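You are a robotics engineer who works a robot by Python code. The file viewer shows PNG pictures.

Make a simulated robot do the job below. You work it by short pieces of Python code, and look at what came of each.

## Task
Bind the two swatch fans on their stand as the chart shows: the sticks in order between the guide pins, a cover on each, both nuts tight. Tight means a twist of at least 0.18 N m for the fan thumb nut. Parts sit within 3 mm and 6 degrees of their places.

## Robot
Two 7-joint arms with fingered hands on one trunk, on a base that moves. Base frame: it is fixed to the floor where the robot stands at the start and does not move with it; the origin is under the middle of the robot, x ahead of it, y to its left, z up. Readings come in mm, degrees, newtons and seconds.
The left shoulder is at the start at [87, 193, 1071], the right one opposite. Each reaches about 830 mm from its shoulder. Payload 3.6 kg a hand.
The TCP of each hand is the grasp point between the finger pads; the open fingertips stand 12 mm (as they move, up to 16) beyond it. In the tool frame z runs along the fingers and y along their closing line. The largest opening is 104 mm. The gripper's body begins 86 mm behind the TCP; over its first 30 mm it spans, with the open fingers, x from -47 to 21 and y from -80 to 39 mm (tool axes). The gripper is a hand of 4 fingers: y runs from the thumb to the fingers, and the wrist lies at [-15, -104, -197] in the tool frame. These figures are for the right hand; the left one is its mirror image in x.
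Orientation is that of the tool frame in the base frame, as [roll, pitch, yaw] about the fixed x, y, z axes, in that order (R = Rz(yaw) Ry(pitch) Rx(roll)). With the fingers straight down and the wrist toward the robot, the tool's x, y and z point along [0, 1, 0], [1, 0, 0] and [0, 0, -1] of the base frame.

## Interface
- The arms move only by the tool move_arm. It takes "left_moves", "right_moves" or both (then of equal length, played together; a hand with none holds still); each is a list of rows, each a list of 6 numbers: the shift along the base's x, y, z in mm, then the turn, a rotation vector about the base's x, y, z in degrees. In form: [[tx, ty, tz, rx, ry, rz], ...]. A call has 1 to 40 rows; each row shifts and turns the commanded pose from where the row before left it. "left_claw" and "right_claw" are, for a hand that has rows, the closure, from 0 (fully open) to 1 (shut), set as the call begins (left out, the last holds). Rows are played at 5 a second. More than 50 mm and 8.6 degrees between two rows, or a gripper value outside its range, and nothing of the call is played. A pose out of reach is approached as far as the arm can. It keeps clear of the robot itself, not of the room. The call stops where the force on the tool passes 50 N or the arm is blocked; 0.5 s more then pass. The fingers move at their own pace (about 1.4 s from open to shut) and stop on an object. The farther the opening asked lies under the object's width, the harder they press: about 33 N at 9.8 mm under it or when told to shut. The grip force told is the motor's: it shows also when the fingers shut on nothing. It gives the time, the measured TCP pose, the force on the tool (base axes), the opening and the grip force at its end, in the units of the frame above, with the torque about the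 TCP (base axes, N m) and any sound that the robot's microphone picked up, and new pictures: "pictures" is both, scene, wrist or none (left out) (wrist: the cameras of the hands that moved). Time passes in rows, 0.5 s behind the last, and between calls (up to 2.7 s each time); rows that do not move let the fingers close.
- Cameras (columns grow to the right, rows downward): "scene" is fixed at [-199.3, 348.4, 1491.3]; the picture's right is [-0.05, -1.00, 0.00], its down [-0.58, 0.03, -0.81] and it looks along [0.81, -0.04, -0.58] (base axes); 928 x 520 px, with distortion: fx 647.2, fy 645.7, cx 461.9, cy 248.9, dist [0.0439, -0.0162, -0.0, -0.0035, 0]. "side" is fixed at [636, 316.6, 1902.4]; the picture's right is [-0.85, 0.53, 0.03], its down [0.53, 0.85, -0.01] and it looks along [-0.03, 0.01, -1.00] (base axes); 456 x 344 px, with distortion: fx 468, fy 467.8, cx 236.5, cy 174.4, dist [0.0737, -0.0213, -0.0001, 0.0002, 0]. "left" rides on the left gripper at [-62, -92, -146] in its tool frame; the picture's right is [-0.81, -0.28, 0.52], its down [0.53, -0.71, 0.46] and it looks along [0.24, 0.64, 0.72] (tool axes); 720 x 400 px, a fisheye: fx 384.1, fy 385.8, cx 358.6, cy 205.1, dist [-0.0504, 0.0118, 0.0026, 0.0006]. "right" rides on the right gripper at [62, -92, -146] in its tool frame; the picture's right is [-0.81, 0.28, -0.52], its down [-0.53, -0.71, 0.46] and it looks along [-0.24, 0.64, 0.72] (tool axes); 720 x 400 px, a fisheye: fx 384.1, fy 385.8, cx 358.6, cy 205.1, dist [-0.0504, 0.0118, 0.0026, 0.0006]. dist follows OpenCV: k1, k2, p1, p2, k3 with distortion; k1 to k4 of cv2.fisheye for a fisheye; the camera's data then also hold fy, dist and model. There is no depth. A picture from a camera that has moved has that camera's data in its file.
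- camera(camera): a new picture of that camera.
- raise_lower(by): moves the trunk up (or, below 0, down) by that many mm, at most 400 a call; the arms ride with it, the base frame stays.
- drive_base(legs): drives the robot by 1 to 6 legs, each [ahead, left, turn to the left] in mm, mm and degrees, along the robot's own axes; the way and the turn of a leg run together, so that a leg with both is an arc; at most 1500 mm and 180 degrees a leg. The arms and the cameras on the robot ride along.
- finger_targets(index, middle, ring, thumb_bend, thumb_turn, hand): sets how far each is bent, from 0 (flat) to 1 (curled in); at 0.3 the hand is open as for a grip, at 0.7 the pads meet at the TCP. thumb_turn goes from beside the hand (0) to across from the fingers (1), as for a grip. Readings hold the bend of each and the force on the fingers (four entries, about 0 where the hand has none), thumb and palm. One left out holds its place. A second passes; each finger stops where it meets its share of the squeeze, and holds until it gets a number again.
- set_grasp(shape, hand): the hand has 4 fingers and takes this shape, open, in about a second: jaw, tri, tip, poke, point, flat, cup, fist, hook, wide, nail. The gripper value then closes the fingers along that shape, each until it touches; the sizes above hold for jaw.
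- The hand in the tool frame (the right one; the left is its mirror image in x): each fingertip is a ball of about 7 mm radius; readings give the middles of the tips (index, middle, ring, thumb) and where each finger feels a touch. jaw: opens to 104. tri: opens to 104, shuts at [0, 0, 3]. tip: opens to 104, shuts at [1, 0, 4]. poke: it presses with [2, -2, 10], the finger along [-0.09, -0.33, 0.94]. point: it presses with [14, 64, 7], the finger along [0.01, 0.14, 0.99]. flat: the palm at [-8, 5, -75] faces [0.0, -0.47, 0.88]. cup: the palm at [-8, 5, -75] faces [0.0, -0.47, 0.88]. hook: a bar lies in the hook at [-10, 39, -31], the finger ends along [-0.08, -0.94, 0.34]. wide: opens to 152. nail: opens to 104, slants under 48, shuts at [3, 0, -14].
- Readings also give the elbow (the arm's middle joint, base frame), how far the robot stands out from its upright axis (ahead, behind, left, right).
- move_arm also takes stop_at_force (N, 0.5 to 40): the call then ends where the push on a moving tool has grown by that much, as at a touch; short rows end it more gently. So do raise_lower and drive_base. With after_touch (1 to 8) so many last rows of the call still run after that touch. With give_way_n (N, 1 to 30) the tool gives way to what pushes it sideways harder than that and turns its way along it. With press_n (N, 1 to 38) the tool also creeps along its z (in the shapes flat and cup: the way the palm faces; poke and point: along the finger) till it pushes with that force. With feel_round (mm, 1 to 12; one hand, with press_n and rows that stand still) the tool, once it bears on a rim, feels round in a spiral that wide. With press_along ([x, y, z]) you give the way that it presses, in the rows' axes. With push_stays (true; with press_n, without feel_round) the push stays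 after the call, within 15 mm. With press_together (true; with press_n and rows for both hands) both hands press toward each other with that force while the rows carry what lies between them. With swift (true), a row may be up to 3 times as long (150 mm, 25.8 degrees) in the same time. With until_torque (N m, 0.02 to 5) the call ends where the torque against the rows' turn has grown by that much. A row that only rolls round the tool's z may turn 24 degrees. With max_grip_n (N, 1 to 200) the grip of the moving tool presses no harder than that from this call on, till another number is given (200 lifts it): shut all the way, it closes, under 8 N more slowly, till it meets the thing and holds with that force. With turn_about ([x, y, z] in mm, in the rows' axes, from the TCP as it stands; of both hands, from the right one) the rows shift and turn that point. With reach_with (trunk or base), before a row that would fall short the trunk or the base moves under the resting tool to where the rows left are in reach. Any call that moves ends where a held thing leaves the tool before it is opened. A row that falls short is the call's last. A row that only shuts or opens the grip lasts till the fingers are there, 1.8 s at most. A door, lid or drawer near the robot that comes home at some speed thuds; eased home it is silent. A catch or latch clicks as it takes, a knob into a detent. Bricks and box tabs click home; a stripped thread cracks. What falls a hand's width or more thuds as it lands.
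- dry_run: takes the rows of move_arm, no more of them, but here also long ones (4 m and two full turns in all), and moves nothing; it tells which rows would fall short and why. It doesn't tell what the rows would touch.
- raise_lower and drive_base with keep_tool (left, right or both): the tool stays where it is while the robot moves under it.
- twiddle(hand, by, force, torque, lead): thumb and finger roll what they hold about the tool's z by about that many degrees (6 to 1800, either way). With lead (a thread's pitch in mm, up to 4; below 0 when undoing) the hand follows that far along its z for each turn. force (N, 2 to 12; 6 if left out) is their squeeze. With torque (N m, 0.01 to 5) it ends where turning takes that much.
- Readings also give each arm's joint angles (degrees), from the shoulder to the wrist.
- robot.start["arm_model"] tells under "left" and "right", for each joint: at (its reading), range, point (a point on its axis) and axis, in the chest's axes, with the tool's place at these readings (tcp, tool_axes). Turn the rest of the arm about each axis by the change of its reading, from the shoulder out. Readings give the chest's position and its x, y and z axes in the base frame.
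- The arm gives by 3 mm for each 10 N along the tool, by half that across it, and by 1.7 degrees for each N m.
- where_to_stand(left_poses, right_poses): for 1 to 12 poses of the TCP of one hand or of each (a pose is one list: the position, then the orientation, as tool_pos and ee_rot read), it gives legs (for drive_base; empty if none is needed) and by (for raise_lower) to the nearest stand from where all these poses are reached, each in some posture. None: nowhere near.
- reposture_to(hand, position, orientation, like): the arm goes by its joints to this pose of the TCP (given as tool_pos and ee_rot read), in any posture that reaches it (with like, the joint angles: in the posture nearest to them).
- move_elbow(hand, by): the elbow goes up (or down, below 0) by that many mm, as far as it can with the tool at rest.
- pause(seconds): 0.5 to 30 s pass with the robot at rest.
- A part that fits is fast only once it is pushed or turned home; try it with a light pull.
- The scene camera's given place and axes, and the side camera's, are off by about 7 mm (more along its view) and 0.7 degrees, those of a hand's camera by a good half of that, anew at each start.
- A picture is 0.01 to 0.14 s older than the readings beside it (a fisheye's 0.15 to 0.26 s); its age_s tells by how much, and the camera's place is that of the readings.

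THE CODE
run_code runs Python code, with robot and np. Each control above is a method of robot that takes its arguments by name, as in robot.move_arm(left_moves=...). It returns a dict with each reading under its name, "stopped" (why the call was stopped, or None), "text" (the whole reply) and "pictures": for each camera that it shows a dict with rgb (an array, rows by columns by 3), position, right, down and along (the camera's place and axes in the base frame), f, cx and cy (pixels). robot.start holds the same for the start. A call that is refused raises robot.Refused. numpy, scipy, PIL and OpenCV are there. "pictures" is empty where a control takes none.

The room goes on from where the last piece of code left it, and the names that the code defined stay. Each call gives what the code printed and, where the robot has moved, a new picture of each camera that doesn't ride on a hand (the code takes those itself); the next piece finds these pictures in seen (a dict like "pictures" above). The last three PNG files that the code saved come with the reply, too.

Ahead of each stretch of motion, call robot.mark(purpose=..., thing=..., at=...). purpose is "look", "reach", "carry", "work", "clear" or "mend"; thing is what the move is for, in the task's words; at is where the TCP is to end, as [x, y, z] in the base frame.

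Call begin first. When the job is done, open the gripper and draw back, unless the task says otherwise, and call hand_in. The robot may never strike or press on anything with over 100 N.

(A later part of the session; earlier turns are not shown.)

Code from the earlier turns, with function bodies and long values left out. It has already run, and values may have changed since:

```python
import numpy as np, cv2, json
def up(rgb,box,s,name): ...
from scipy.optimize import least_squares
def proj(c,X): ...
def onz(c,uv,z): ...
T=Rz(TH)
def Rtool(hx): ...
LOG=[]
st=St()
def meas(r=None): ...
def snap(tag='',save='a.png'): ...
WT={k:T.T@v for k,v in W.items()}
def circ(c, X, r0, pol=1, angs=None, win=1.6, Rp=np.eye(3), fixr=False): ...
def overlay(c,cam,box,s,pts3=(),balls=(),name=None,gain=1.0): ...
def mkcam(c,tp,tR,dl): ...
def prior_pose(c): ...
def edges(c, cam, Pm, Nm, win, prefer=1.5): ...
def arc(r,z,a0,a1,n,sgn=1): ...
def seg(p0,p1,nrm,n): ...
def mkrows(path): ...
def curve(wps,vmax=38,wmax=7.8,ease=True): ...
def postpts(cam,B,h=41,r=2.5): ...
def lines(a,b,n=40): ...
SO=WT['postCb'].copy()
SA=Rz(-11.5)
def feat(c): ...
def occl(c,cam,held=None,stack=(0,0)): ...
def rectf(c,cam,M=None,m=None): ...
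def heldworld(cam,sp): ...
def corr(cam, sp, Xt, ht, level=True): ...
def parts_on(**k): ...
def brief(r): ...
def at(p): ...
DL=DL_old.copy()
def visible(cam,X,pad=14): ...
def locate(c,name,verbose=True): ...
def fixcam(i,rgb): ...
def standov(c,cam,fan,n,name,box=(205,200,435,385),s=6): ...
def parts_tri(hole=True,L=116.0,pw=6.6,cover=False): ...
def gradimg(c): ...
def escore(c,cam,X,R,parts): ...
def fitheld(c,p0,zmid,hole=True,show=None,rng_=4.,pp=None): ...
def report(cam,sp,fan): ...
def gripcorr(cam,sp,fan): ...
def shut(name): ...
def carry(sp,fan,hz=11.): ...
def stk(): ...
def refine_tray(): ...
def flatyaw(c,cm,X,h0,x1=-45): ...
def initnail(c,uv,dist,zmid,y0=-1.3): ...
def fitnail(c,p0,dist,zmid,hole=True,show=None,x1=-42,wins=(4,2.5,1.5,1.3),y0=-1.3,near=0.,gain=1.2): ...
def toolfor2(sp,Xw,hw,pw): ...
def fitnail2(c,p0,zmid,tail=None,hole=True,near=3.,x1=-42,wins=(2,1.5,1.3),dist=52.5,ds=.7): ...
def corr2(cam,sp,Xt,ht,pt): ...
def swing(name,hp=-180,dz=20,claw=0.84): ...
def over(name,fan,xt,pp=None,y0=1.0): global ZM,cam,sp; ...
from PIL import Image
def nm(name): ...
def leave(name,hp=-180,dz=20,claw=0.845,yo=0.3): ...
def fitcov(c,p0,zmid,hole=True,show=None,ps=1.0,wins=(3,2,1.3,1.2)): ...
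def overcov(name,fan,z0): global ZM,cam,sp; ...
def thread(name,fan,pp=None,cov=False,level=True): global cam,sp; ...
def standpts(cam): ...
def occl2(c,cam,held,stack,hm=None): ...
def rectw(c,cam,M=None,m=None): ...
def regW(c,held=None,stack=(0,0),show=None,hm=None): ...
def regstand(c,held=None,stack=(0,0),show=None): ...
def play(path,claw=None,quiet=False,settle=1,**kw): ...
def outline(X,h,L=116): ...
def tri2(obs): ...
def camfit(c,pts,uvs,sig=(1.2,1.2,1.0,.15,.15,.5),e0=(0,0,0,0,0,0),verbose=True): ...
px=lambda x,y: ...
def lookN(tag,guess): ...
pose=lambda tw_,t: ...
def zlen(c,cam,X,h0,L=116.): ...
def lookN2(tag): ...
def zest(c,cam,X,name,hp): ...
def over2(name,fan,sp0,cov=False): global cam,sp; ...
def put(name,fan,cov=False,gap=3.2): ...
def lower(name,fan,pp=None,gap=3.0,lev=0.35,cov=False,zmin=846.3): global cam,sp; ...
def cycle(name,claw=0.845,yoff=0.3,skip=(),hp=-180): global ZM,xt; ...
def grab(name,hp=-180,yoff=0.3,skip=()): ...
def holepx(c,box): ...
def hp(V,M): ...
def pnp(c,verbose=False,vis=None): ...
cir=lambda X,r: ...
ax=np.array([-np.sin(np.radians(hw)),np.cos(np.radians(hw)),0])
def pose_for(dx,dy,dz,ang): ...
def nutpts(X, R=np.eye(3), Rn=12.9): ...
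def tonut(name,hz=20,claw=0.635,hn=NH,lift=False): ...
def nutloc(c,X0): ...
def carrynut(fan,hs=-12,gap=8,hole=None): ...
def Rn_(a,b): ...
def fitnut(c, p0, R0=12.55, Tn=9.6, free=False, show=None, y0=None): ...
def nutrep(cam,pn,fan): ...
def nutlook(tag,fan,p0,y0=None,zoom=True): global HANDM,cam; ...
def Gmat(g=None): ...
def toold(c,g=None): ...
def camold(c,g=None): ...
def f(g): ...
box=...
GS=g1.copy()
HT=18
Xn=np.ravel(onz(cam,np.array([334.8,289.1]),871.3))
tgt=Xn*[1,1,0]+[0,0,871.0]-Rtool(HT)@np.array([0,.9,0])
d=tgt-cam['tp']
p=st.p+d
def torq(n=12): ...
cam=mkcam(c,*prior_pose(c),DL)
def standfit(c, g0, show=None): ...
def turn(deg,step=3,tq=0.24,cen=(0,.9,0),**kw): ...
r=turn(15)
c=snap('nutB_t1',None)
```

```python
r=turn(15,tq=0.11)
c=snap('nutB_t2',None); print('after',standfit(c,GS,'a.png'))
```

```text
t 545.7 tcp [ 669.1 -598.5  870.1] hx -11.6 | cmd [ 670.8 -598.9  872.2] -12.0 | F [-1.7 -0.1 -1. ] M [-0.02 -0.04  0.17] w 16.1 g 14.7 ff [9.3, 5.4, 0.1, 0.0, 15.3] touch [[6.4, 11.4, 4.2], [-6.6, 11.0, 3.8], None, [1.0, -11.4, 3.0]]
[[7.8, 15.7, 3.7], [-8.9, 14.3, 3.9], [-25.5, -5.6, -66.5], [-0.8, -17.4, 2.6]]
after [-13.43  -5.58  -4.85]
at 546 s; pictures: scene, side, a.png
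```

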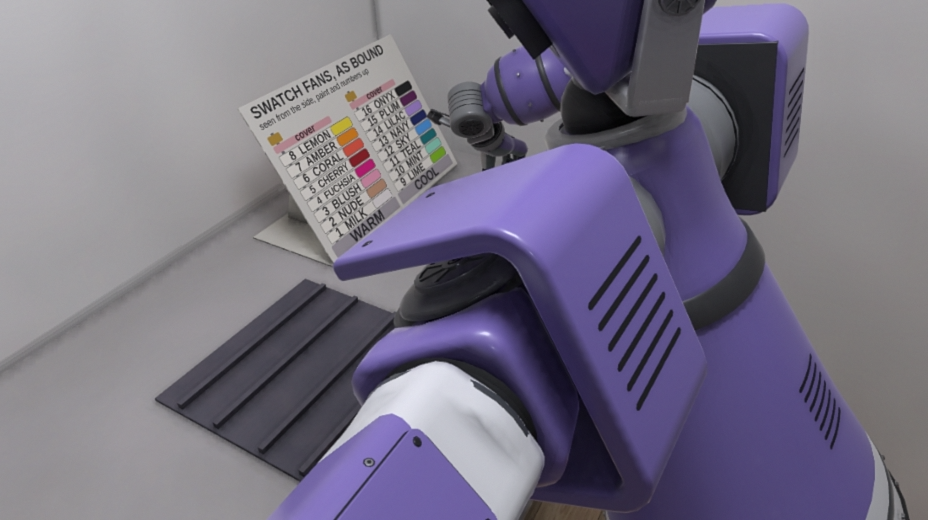

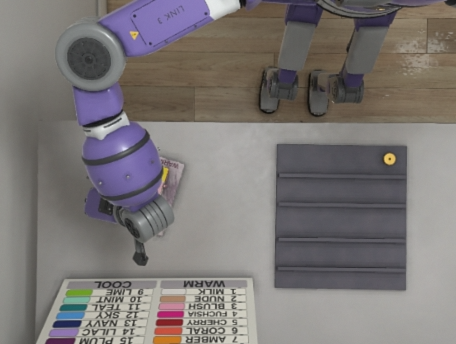

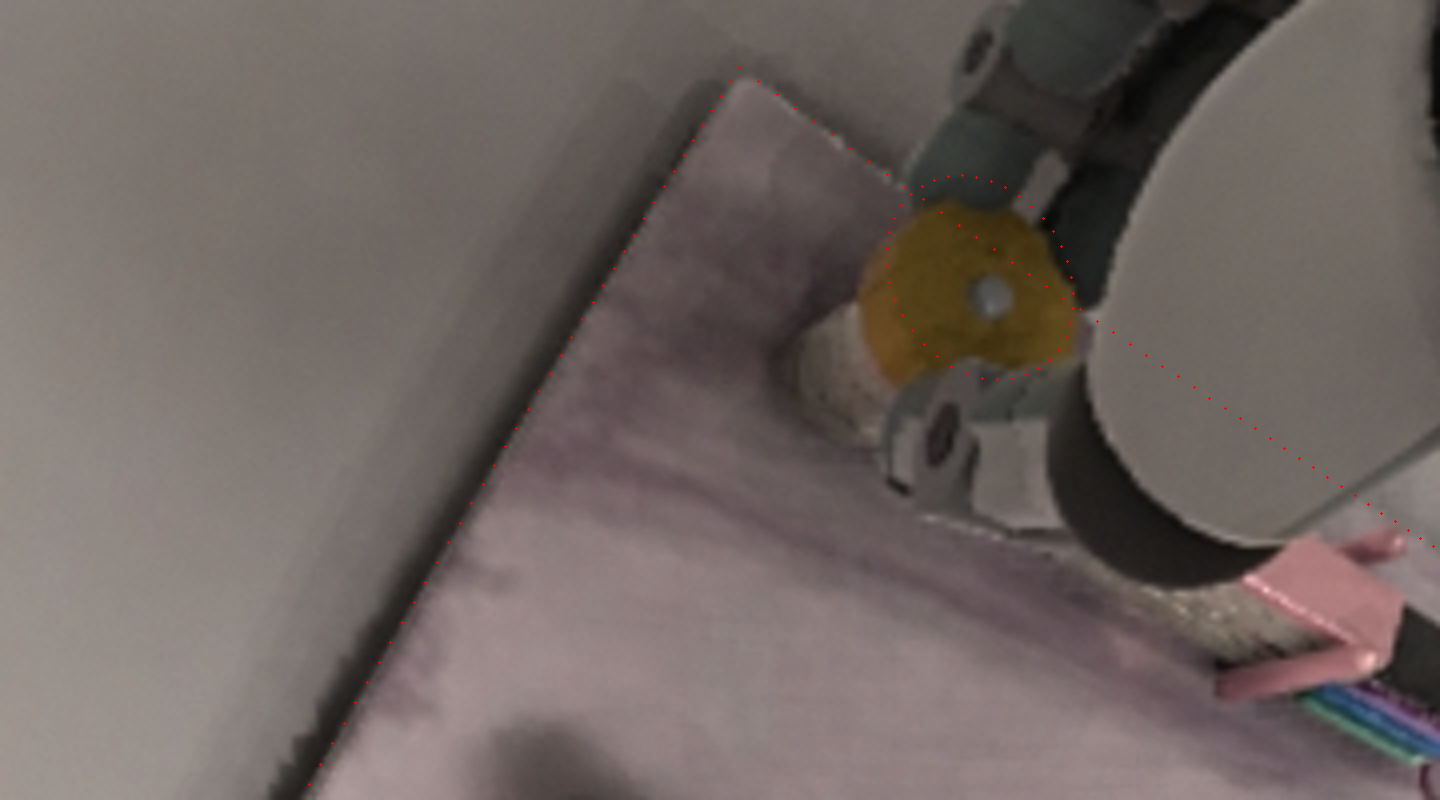

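```python
def torq(n=4):
    A=[]
    for i in range(n):
        q=robot.pause(seconds=0.5); st.r=q
        A.append(np.r_[T.T@np.array(q['right_ft_force']),T.T@np.array(q['right_wrist_torque'])])
    A=np.array(A); print('F',A[:,:3].mean(0).round(2),'M',A[:,3:6].mean(0).round(3),'Mz',A[:,5].round(2),'ff',q['right_finger forces']); return A.mean(0)
m=torq(4)
c=snap('nutB_t2b',None)
cs={q['tag']:q for q in LOG}
ims=[overlay(cs[k],cam,(315,235,395,315),8,gain=1.9) for k in ('nutB_tri2','nutB_t1','nutB_t2b')]
Image.fromarray(np.hstack(ims)).save('a.png')
```

```text
F [-1.53  0.12 -0.2 ] M [-0.01 -0.01  0.18] Mz [0.18 0.17 0.21 0.16] ff [9.5, 5.4, 0.1, 0.0, 15.6, 0.1]
at 548 s; pictures: scene, side, a.png
```

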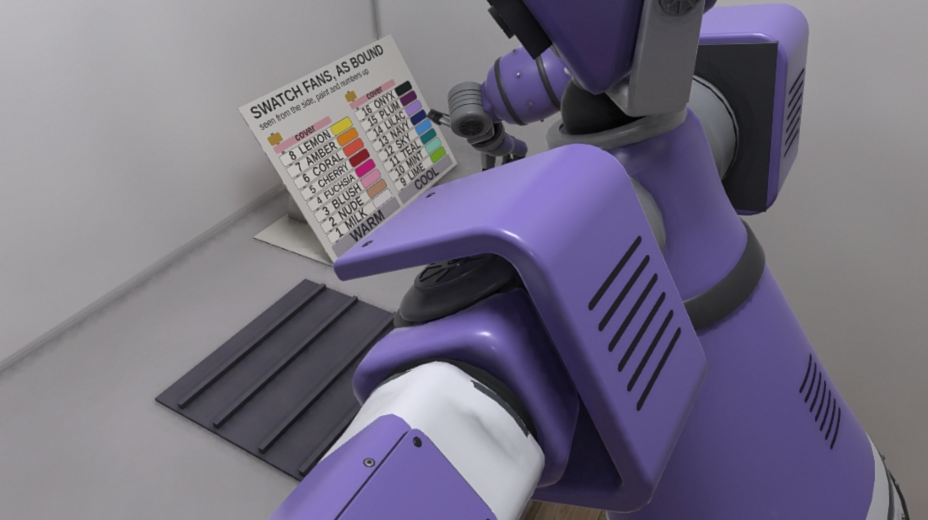

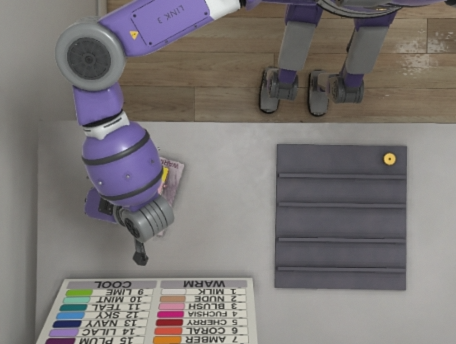

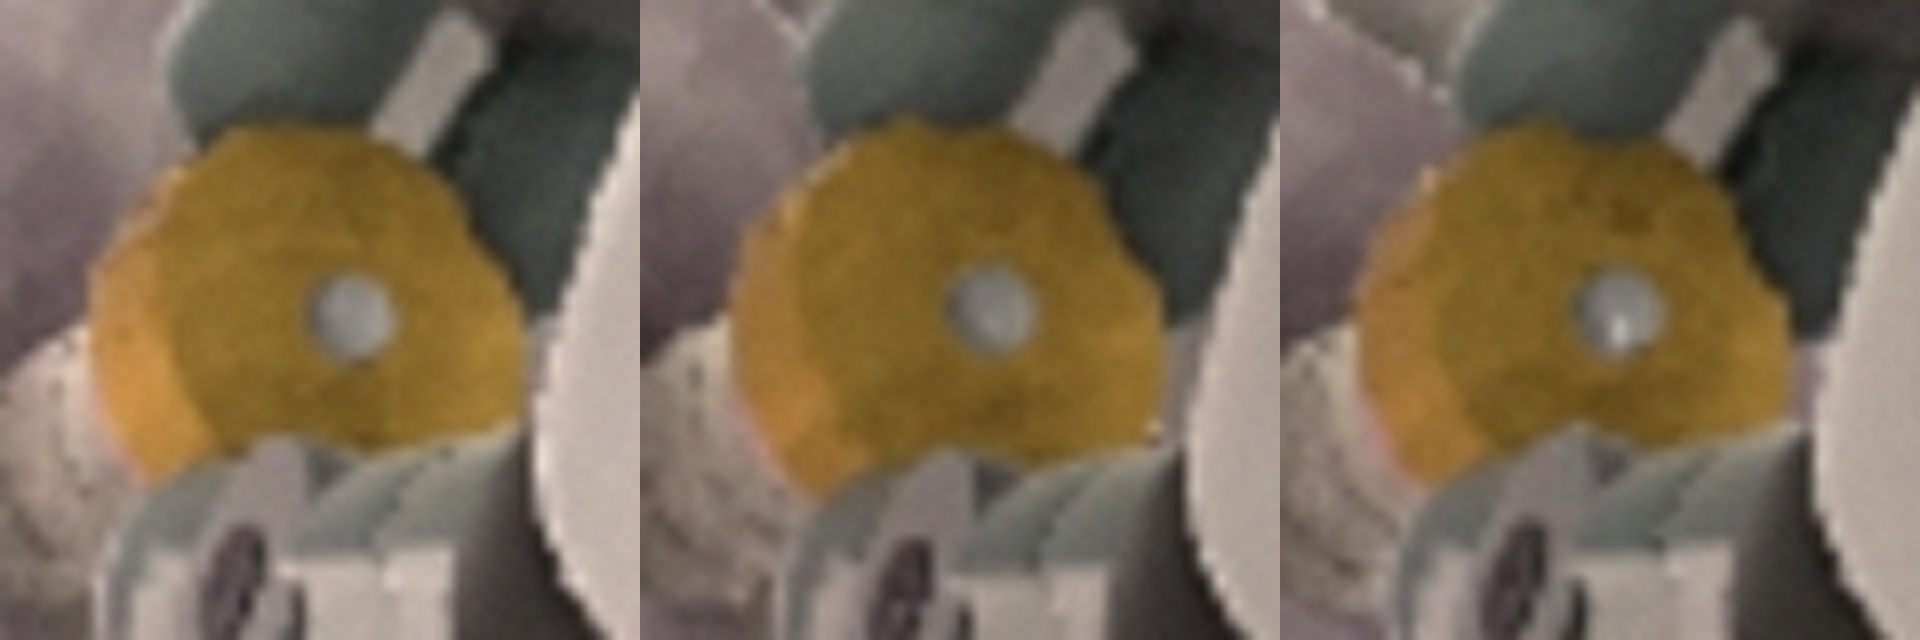

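```python
r=turn(18,tq=0.08,max_grip_n=24,right_claw=1.0)
m=torq(2)
c=snap('nutB_t3',None); print('after',standfit(c,GS,'a.png'))
```

```text
t 549.3 tcp [ 668.8 -596.9  873. ] hx -29.6 | cmd [ 671.1 -599.   872.2] -30.0 | F [-0.3 -0.1 -1.5] M [-0.01 -0.02  0.18] w 14.0 g 23.9 ff [15.3, 9.5, 0.0, 0.1, 24.8] touch [[6.4, 12.4, 4.2], [-7.6, 9.5, 4.1], None, [1.2, -11.0, 2.1]]
[[7.1, 15.8, 3.9], [-10.6, 12.7, 3.9], [-25.5, -5.6, -66.5], [0.4, -15.7, 2.4]]
F [-1.24 -0.2  -0.15] M [-0.03 -0.01  0.17] Mz [0.19 0.15] ff [15.4, 9.6, 0.0, 0.1, 24.8, 0.0]
after [-13.33  -6.54  -5.02]
at 550 s; pictures: scene, side, a.png
```

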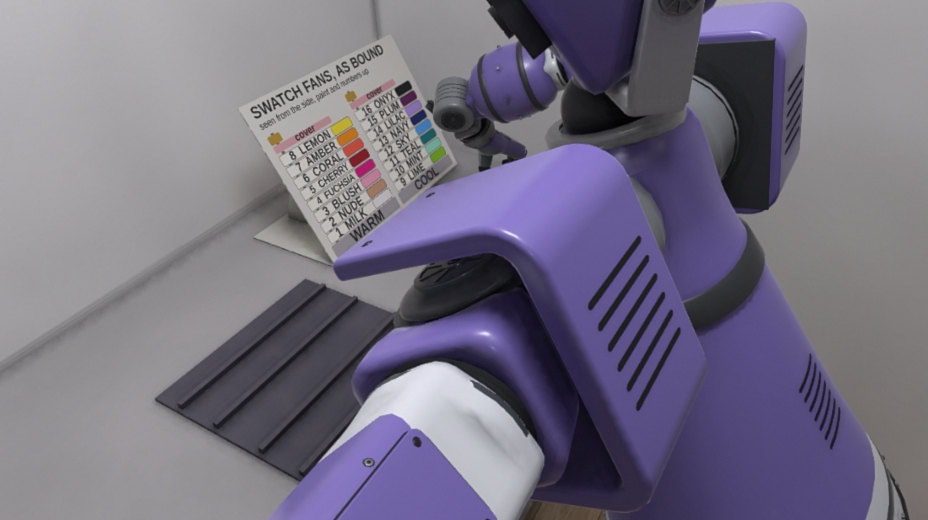

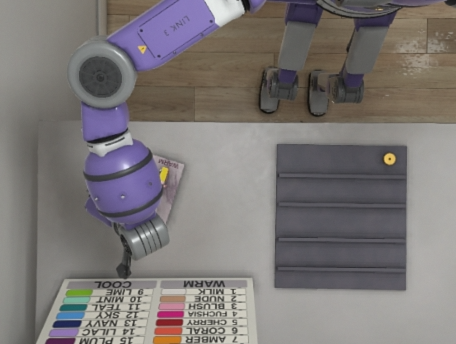

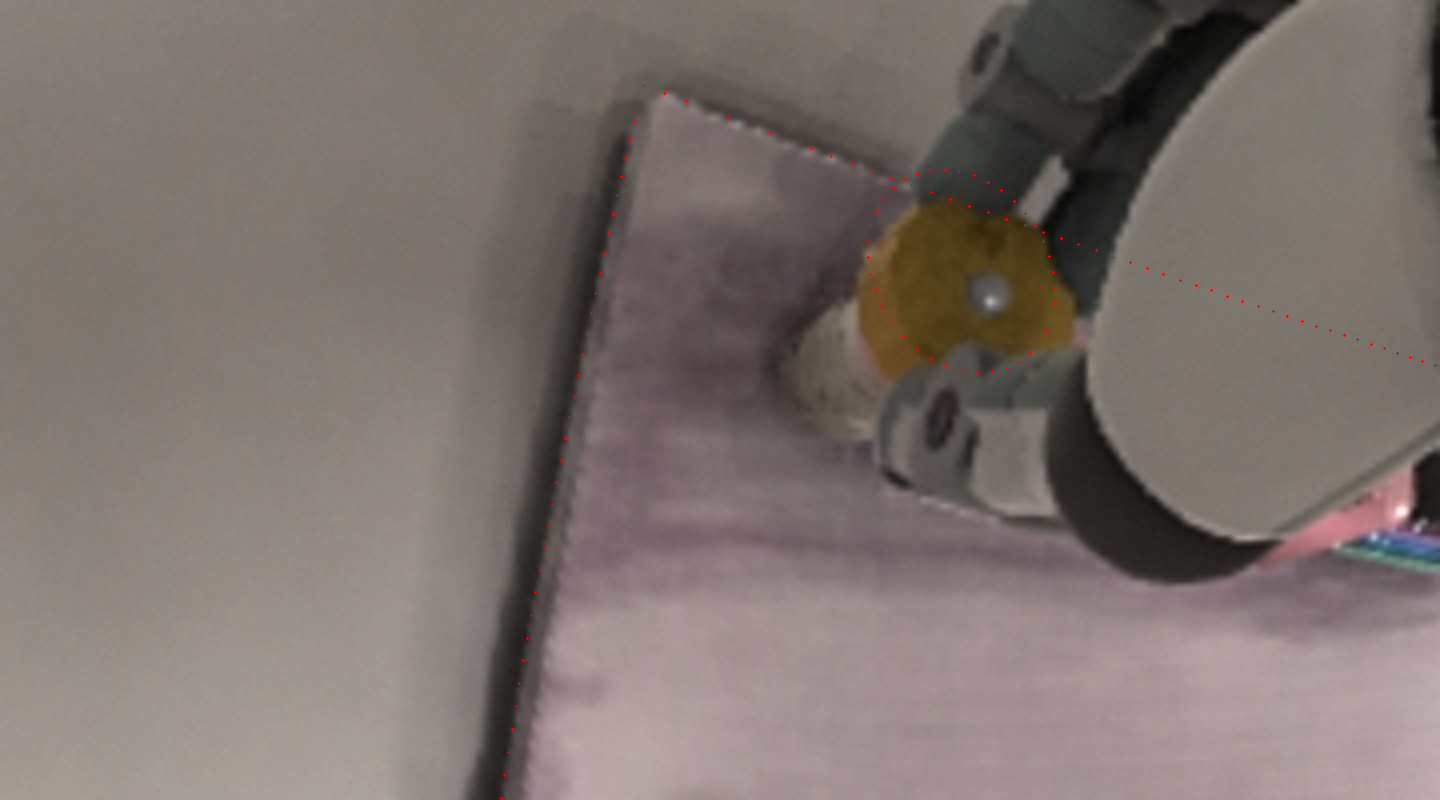

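```python
r=turn(28,step=4,tq=0.07)
m=torq(3)
c=snap('nutB_t4',None); print('after',standfit(c,GS,'b.png'))
cs={q['tag']:q for q in LOG}
ims=[overlay(cs[k],cam,(315,235,395,315),8,gain=1.9) for k in ('nutB_t2b','nutB_t3','nutB_t4')]
Image.fromarray(np.hstack(ims)).save('a.png')
```

```text
t 552.0 tcp [ 669.7 -599.   871.8] hx -57.5 | cmd [ 671.4 -599.3  872.2] -58.0 | F [0.6 0.7 0.4] M [-0.05  0.02  0.21] w 12.8 g 24.1 ff [14.7, 10.2, 0.0, 0.0, 24.1] touch [[6.2, 12.2, 3.0], [-7.1, 8.1, 4.6], None, [0.6, -11.7, 3.0]]
[[7.1, 15.8, 3.9], [-8.9, 12.6, 3.6], [-25.5, -5.6, -66.5], [-1.2, -16.5, 2.9]]
F [-0.66 -0.02  0.  ] M [-0.02  0.04  0.17] Mz [0.15 0.2  0.16] ff [14.9, 10.0, 0.0, 0.0, 23.7, 0.0]
after [-11.8   -7.68  -5.86]
at 554 s; pictures: scene, side, b.png, a.png
```

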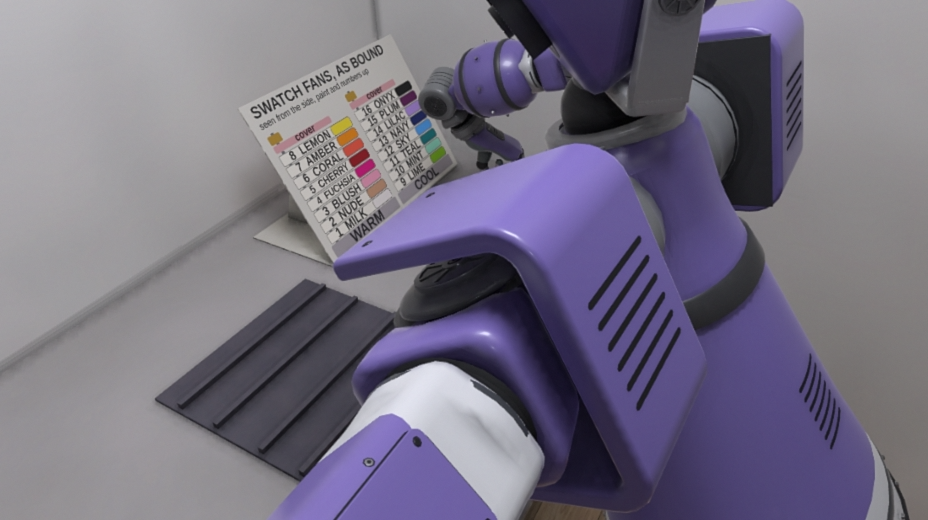

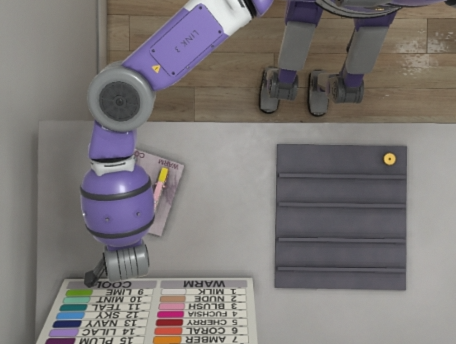

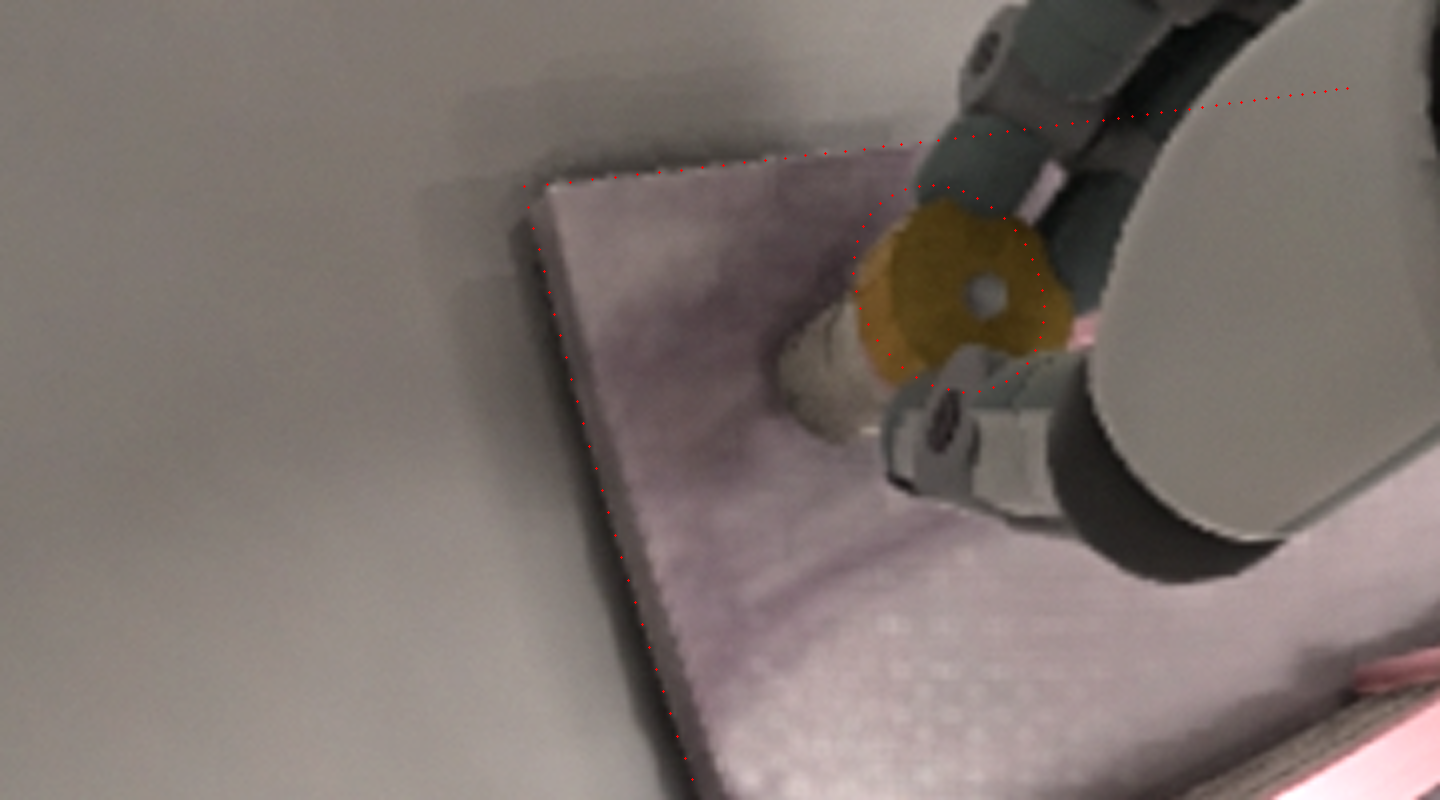

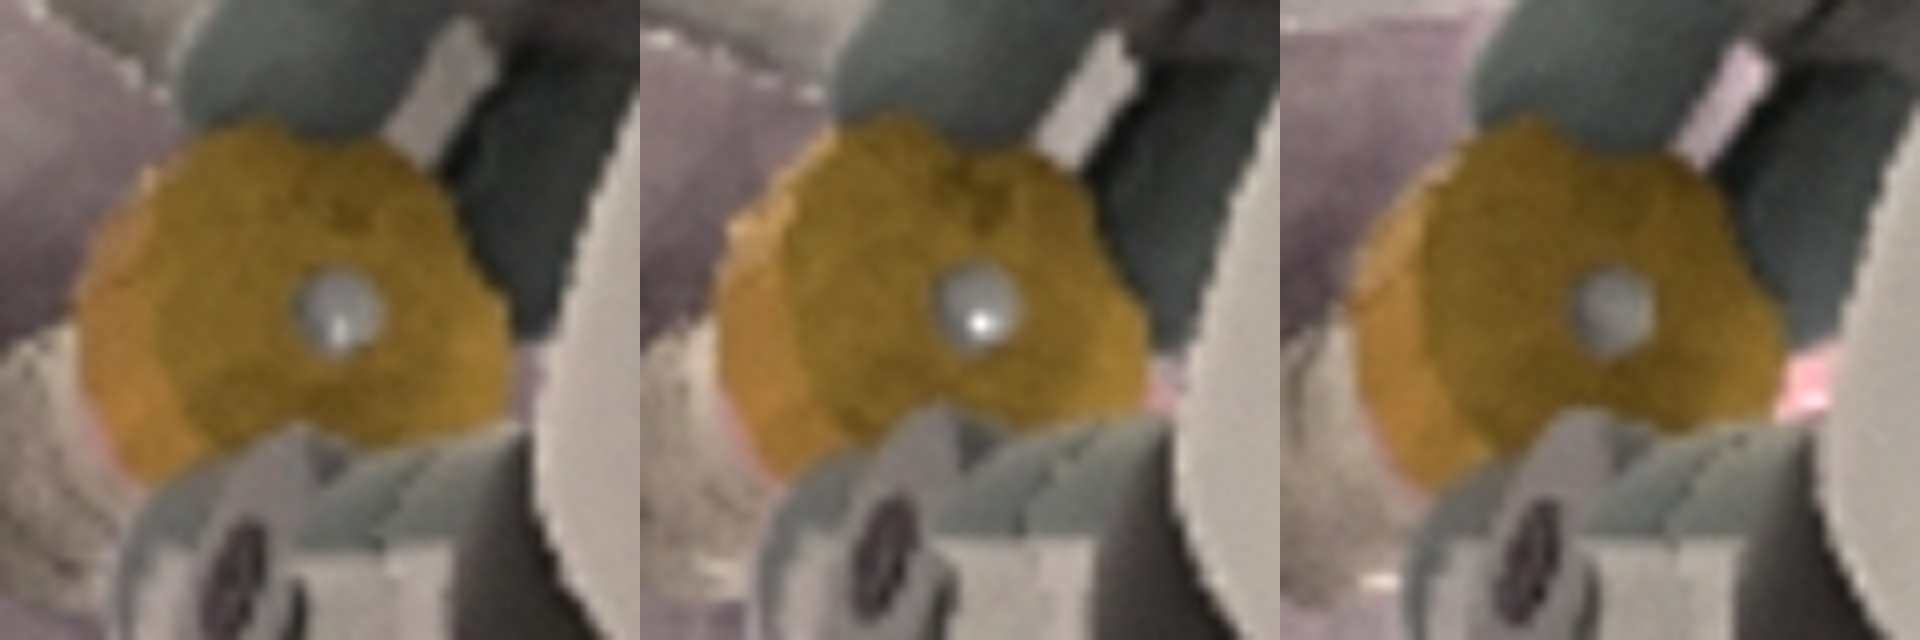

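```python
import matplotlib; matplotlib.use('Agg')
import matplotlib.pyplot as plt
def unwrap(c,X0):
    ct=mkcam(c,np.zeros(3),np.eye(3),DL)
    X,r_,e=circ(ct,X0,2.6,-1,win=1.2)
    return ct,X
fig,ax=plt.subplots(5,2,figsize=(18,12))
for i,k in enumerate(('nutB_tri2','nutB_t1','nutB_t2b','nutB_t3','nutB_t4')):
    q=cs[k]; ct,X=unwrap(q,np.array([0,.9,-1.])); X=X+np.array([0.25,-.35,0])
    a=np.radians(np.arange(-75,75,.5)); zz=np.arange(-3,11,.1)
    P=X+np.stack([12.8*np.cos(a)[None,:]+0*zz[:,None],12.8*np.sin(a)[None,:]+0*zz[:,None],zz[:,None]+0*a[None,:]],-1)
    uv=proj(ct,P.reshape(-1,3)).astype(np.float32); im=cv2.remap(q['rgb'].astype(np.float32),uv[:,0].reshape(P.shape[:2]),uv[:,1].reshape(P.shape[:2]),cv2.INTER_CUBIC)
    ax[i,0].imshow(np.clip(im/np.percentile(im,97),0,1),extent=(-75,75,11,-3),aspect='auto'); ax[i,0].set_title(k+str(X.round(1)))
    Pm,Nn,Tt=arc(12.8,0,-60,60,121); qq,n,g=edges(q,ct,X+Pm,(Nn,Tt),2.); d=((qq-proj(ct,X+Pm))*n).sum(1); ax[i,1].plot(np.linspace(-60,60,121),d,'r.')
    Pm,Nn,Tt=arc(12.8,8.3,-60,30,91); qq,n,g=edges(q,ct,X+Pm,(Nn,Tt),2.); d=((qq-proj(ct,X+Pm))*n).sum(1); ax[i,1].plot(np.linspace(-60,30,91),d,'b.'); ax[i,1].grid()
plt.tight_layout(); plt.savefig('a.png',dpi=90); plt.close()
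```

```text
Traceback (most recent call last):
  File "code195", line 1, in <module>
    import matplotlib; matplotlib.use('Agg')
    ^^^^^^^^^^^^^^^^^
ModuleNotFoundError: No module named 'matplotlib'
at 554 s; pictures: none, as the robot has not moved
```

```python
def rimplot(keys,X0,name='a.png'):
    rowsI=[]
    for i,k in enumerate(keys):
        q=cs[k]; ct=mkcam(q,np.zeros(3),np.eye(3),DL); X,r_,e=circ(ct,np.array(X0,float),2.6,-1,win=1.2); X=X+np.array([0.25,-.35,0])
        a=np.radians(np.arange(-75,75,.2)); zz=np.arange(-3,11,.07)
        P=X+np.stack([12.8*np.cos(a)[None,:]+0*zz[:,None],12.8*np.sin(a)[None,:]+0*zz[:,None],zz[:,None]+0*a[None,:]],-1)
        uv=proj(ct,P.reshape(-1,3)).astype(np.float32); im=cv2.remap(q['rgb'].astype(np.float32),uv[:,0].reshape(P.shape[:2]),uv[:,1].reshape(P.shape[:2]),cv2.INTER_CUBIC)
        im=np.clip(im/np.percentile(im,97)*255,0,255).astype(np.uint8)
        pl=np.full_like(im,255)
        for x in range(-75,76,15): cv2.line(pl,(int((x+75)*5),0),(int((x+75)*5),200),(200,200,200),1)
        for (z,a0,a1,col) in ((0,-60,60,(255,0,0)),(8.3,-60,30,(0,0,255))):
            Pm,Nn,Tt=arc(12.8,z,a0,a1,121); qq,n,g=edges(q,ct,X+Pm,(Nn,Tt),2.); d=((qq-proj(ct,X+Pm))*n).sum(1)
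            for aa,dd in zip(np.linspace(a0,a1,121),d): cv2.circle(pl,(int((aa+75)*5),int(100-dd*45)),2,col,-1)
        cv2.putText(pl,k,(5,20),0,.6,(0,0,0),1)
        rowsI.append(np.hstack([im,pl]))
    Image.fromarray(np.vstack(rowsI)).save(name)
rimplot(('nutB_tri2','nutB_t1','nutB_t2b','nutB_t3','nutB_t4'),[0,.9,-1.])
```

```text
at 554 s; pictures: a.png
```

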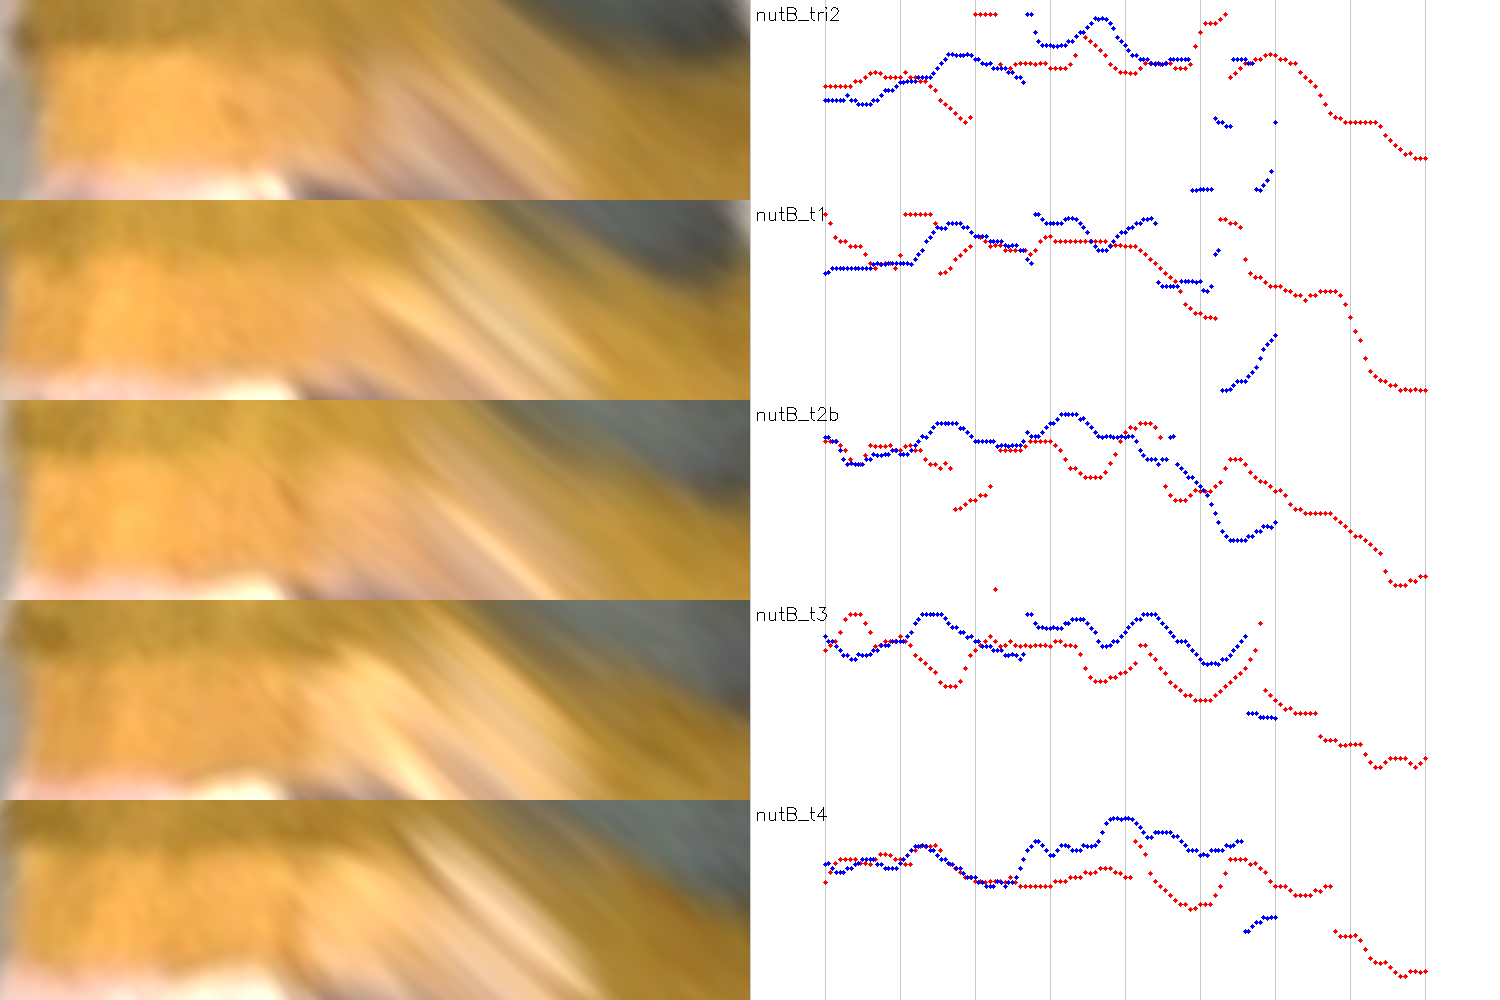

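```python
print([l for l in st.r['text'].split('\n') if 'allow' in l or 'joint angles' in l and 'right' in l])
for deg in (32,48,64):
    rows=[[0,0,0,0,0,-4.]]*(deg//4); print(deg,robot.dry_run(right_moves=rows)['text'][:200])
r=turn(32,step=4,tq=0.07)
m=torq(3)
c=snap('nutB_t5',None); cs['nutB_t5']=c
overlay(c,cam,(110,200,470,400),4,name='a.png',gain=1.3);
```

```text
['right_joint angles: [96.6, 53.9, -98.8, 59.5, -104.3, 100.4, -27.2]']
32 every row is in reach
right fingertips at the last pose, as now bent (base frame): [[862.0, 225.0, 868.0], [850.0, 237.0, 868.0], [846.0, 260.0, 938.0], [873.0, 257.0, 869.0]]
48 every row is in reach
right fingertips at the last pose, as now bent (base frame): [[858.0, 227.0, 868.0], [849.0, 241.0, 868.0], [852.0, 265.0, 938.0], [876.0, 254.0, 869.0]]
64 every row is in reach
right fingertips at the last pose, as now bent (base frame): [[853.0, 230.0, 868.0], [849.0, 245.0, 868.0], [858.0, 268.0, 938.0], [879.0, 251.0, 869.0]]
t 556.2 tcp [ 669.2 -599.2  871.6] hx -89.4 | cmd [ 671.5 -599.7  872.2] -90.0 | F [-1.1  1.5 -1.2] M [-0.    0.02  0.25] w 12.7 g 24.0 ff [18.1, 10.2, 0.0, 0.1, 26.0] touch [[6.1, 12.1, 3.4], [-5.5, 10.8, 3.6], None, [0.0, -11.5, 3.3]]
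[[7.5, 15.2, 3.7], [-8.5, 13.5, 3.8], [-25.5, -5.6, -66.5], [-2.3, -16.0, 2.8]]
F [-1.18  2.41 -0.27] M [0.02 0.02 0.24] Mz [0.25 0.22 0.26] ff [17.7, 9.9, 0.0, 0.0, 25.8, 0.1]
at 558 s; pictures: scene, side, a.png
```

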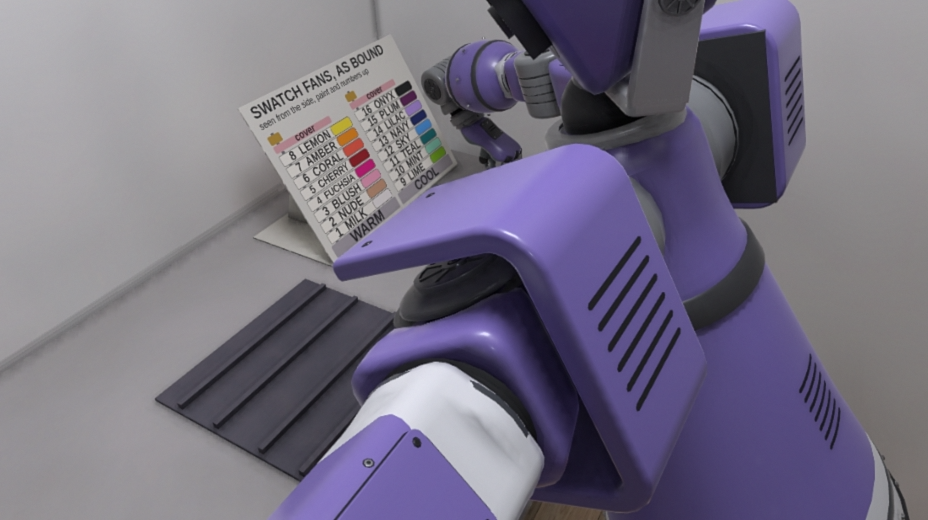

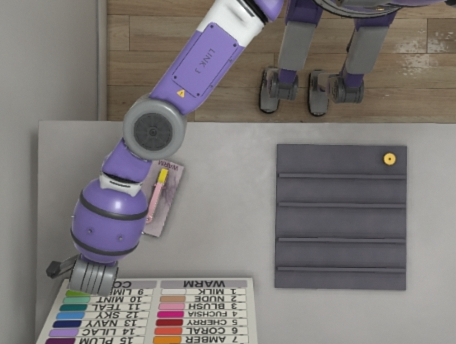

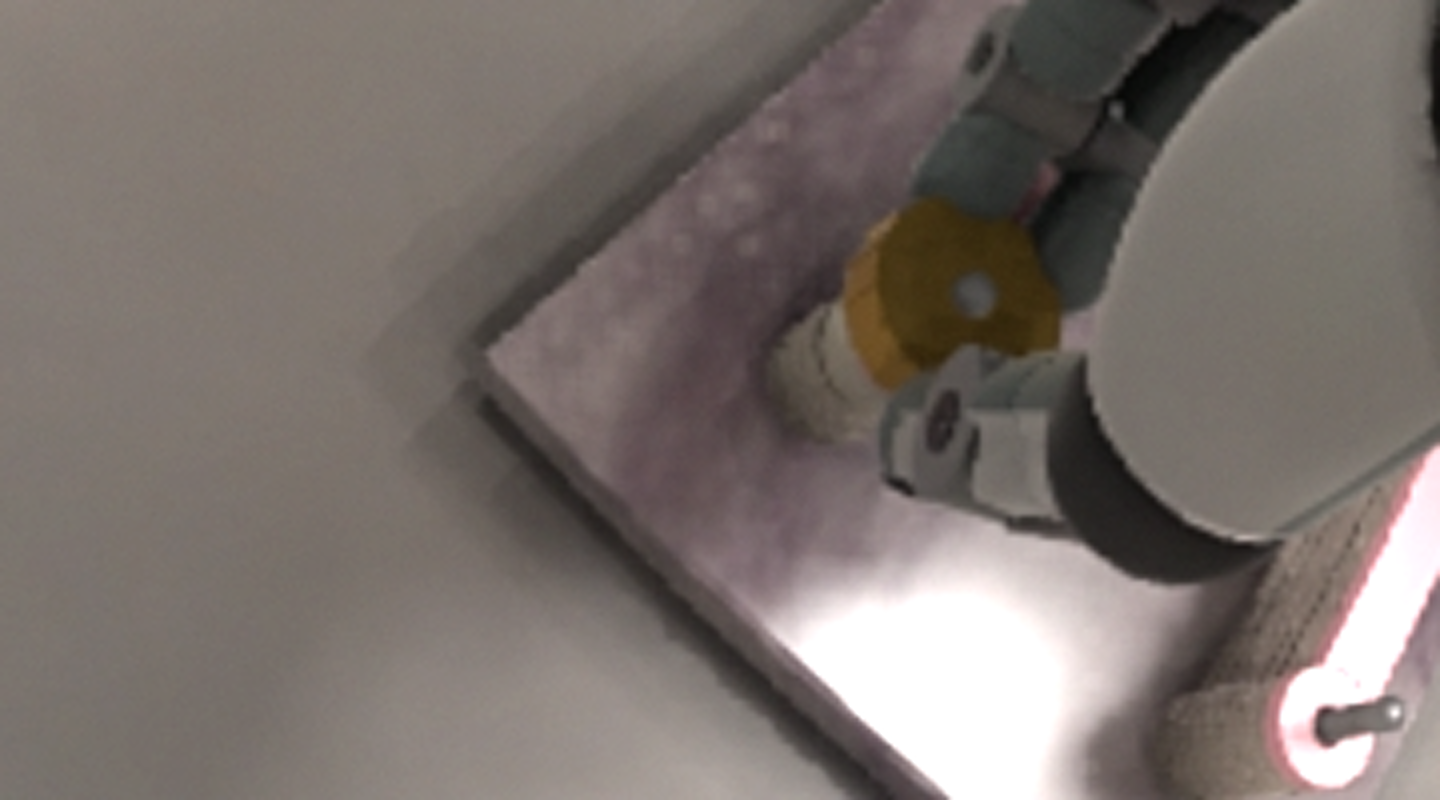

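```python
cornerC=SO+SA@np.array([34,-33,0])
P3=np.array([cornerC,WT['postWt']*[1,1,0]+[0,0,859],WT['postWt'],WT['postCt']+[0,0,.4]]); U=np.array([[232,287.6],[441.6,380.6],[456.6,378],[353.1,273.1]])
s=least_squares(lambda g:(proj(camold(c,g),P3)-U).ravel(),GS); print(s.x,s.fun.round(1)); g2=s.x
overlay(c,camold(c,g2),(110,200,470,400),4,pts3=[box,cir(WT['postWt']-[0,0,11.9],9.05),cir(WT['postWb'],9.05),cir(WT['postCt'],12.9)],name='a.png',gain=1.1)
q=robot.camera(camera='side')['pictures']['side']; up(q['rgb'],(70,130,210,260),8,'b.png')
```

```text
[-16.28  -7.61  -6.99] [ 1.3  1.2 -0.4  0.5 -0.3  0.2 -0.7 -1.5]
at 558 s; pictures: a.png, b.png
```

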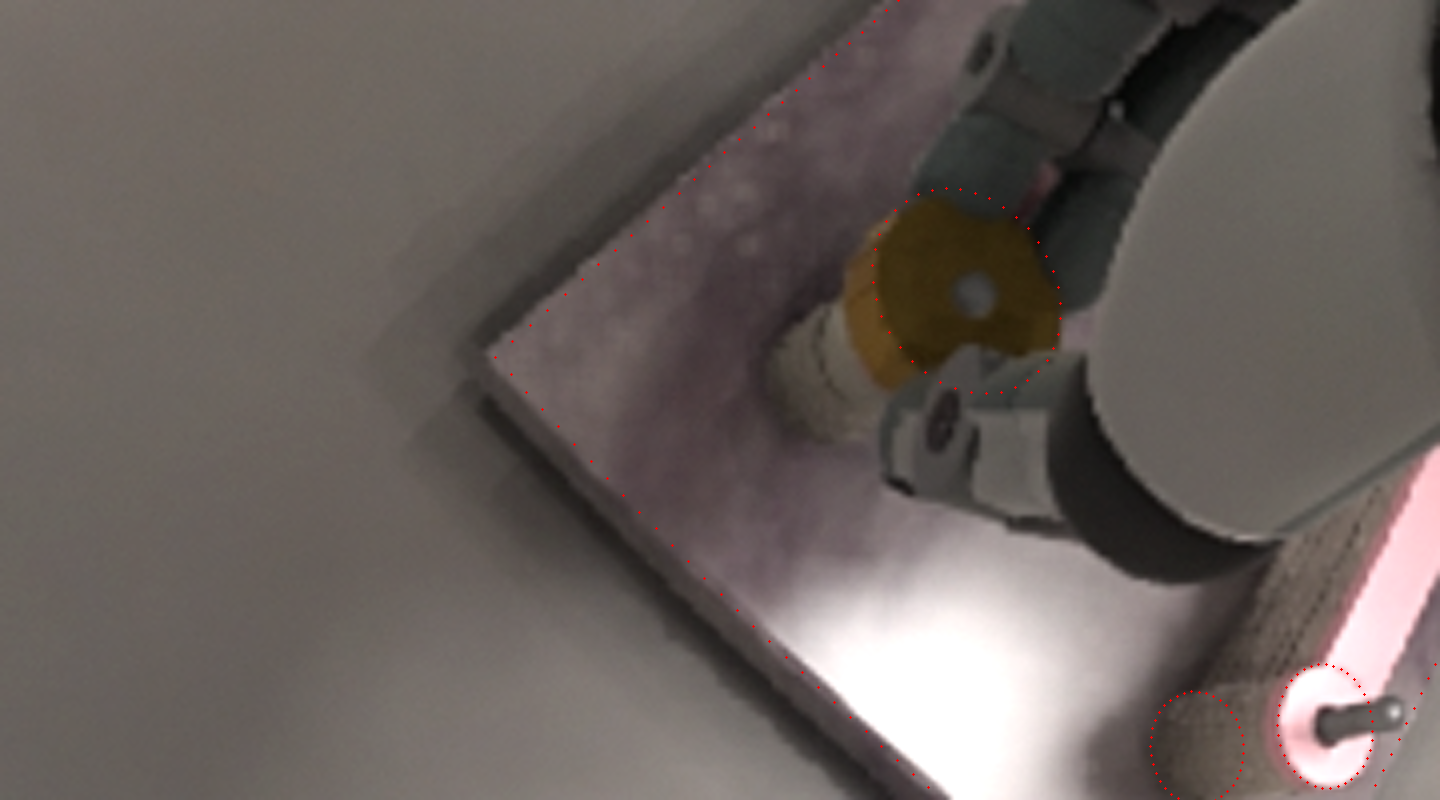

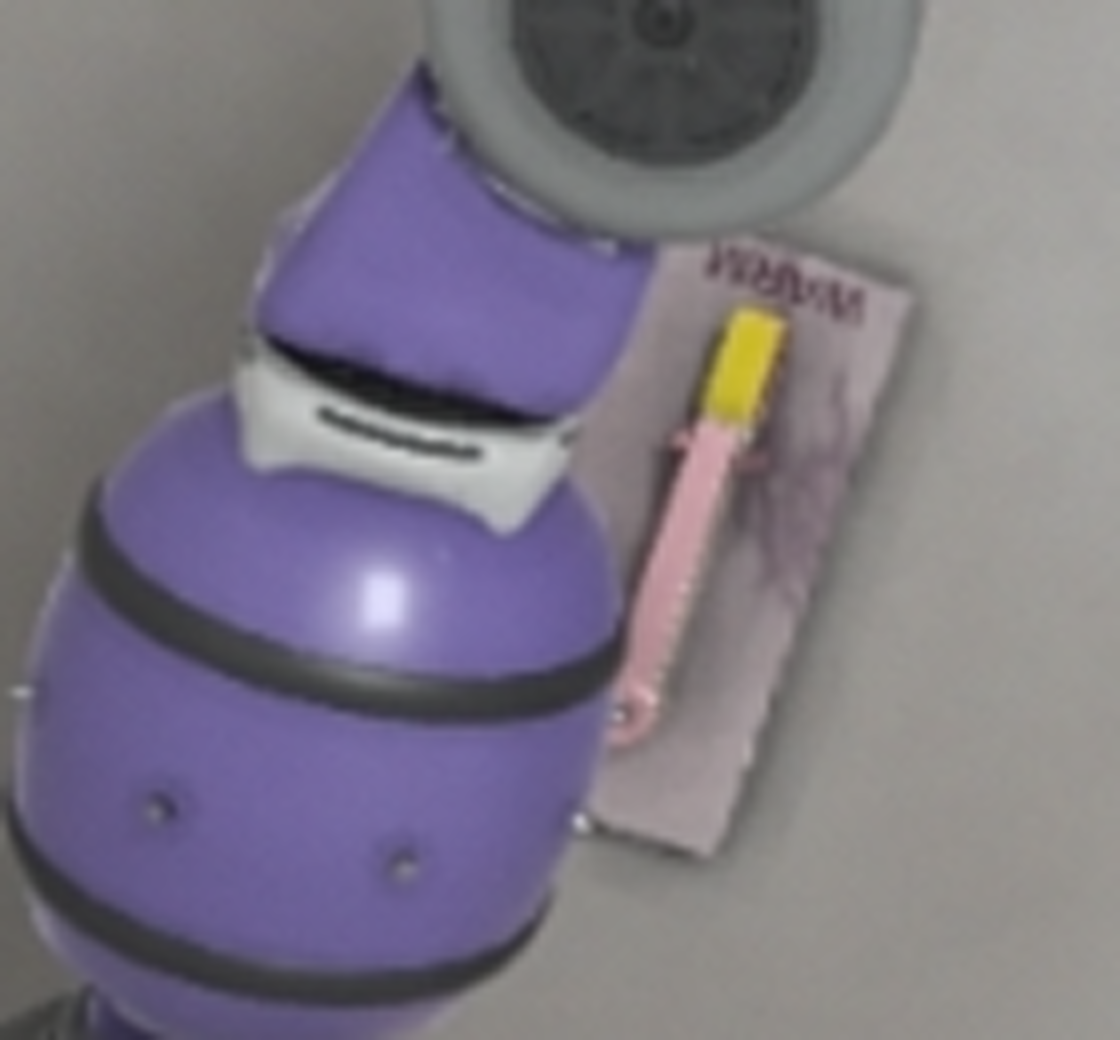

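```python
GS=g2.copy()
p0=st.p.copy(); h0=st.h; top=p0+[-4,8,30]
robot.mark(purpose='clear',thing='fan thumb nut of the cool fan',at=at(top))
path=[(p0,h0),(p0,h0),(p0+[0,0,1],h0)]+curve([(p0+[0,0,15],h0),(top,h0-3)],vmax=16)
r=play(path,claw=0.66,settle=0)
robot.mark(purpose='reach',thing='fan thumb nut',at=at(np.array([553.7,14.8,819])))
r=robot.set_grasp(shape='nail',hand='right'); st.r=r; brief(r)
c=snap('nutB_done','a.png')
q=robot.camera(camera='side')['pictures']['side']; up(q['rgb'],(340,130,430,250),8,'b.png')
```

```text
t 560.9 tcp [ 666.4 -592.2  901.7] hx -92.6 | cmd [ 667.5 -591.7  902.2] -93.0 | F [0.4 0.7 0.6] M [ 0.    0.   -0.03] w 36.4 g 0.1 ff [0.0, 0.1, 0.0, 0.0, 0.1] touch None
t 561.8 tcp [ 666.5 -592.3  901.7] hx -92.6 | cmd [ 667.5 -591.7  902.2] -93.0 | F [ 0.3 -0.3  0.2] M [ 0.01 -0.   -0.01] w 93.2 g 0.1 ff [0.0, 0.0, 0.0, 0.0, 0.0] touch None
at 563 s; pictures: scene, side, a.png, b.png
```

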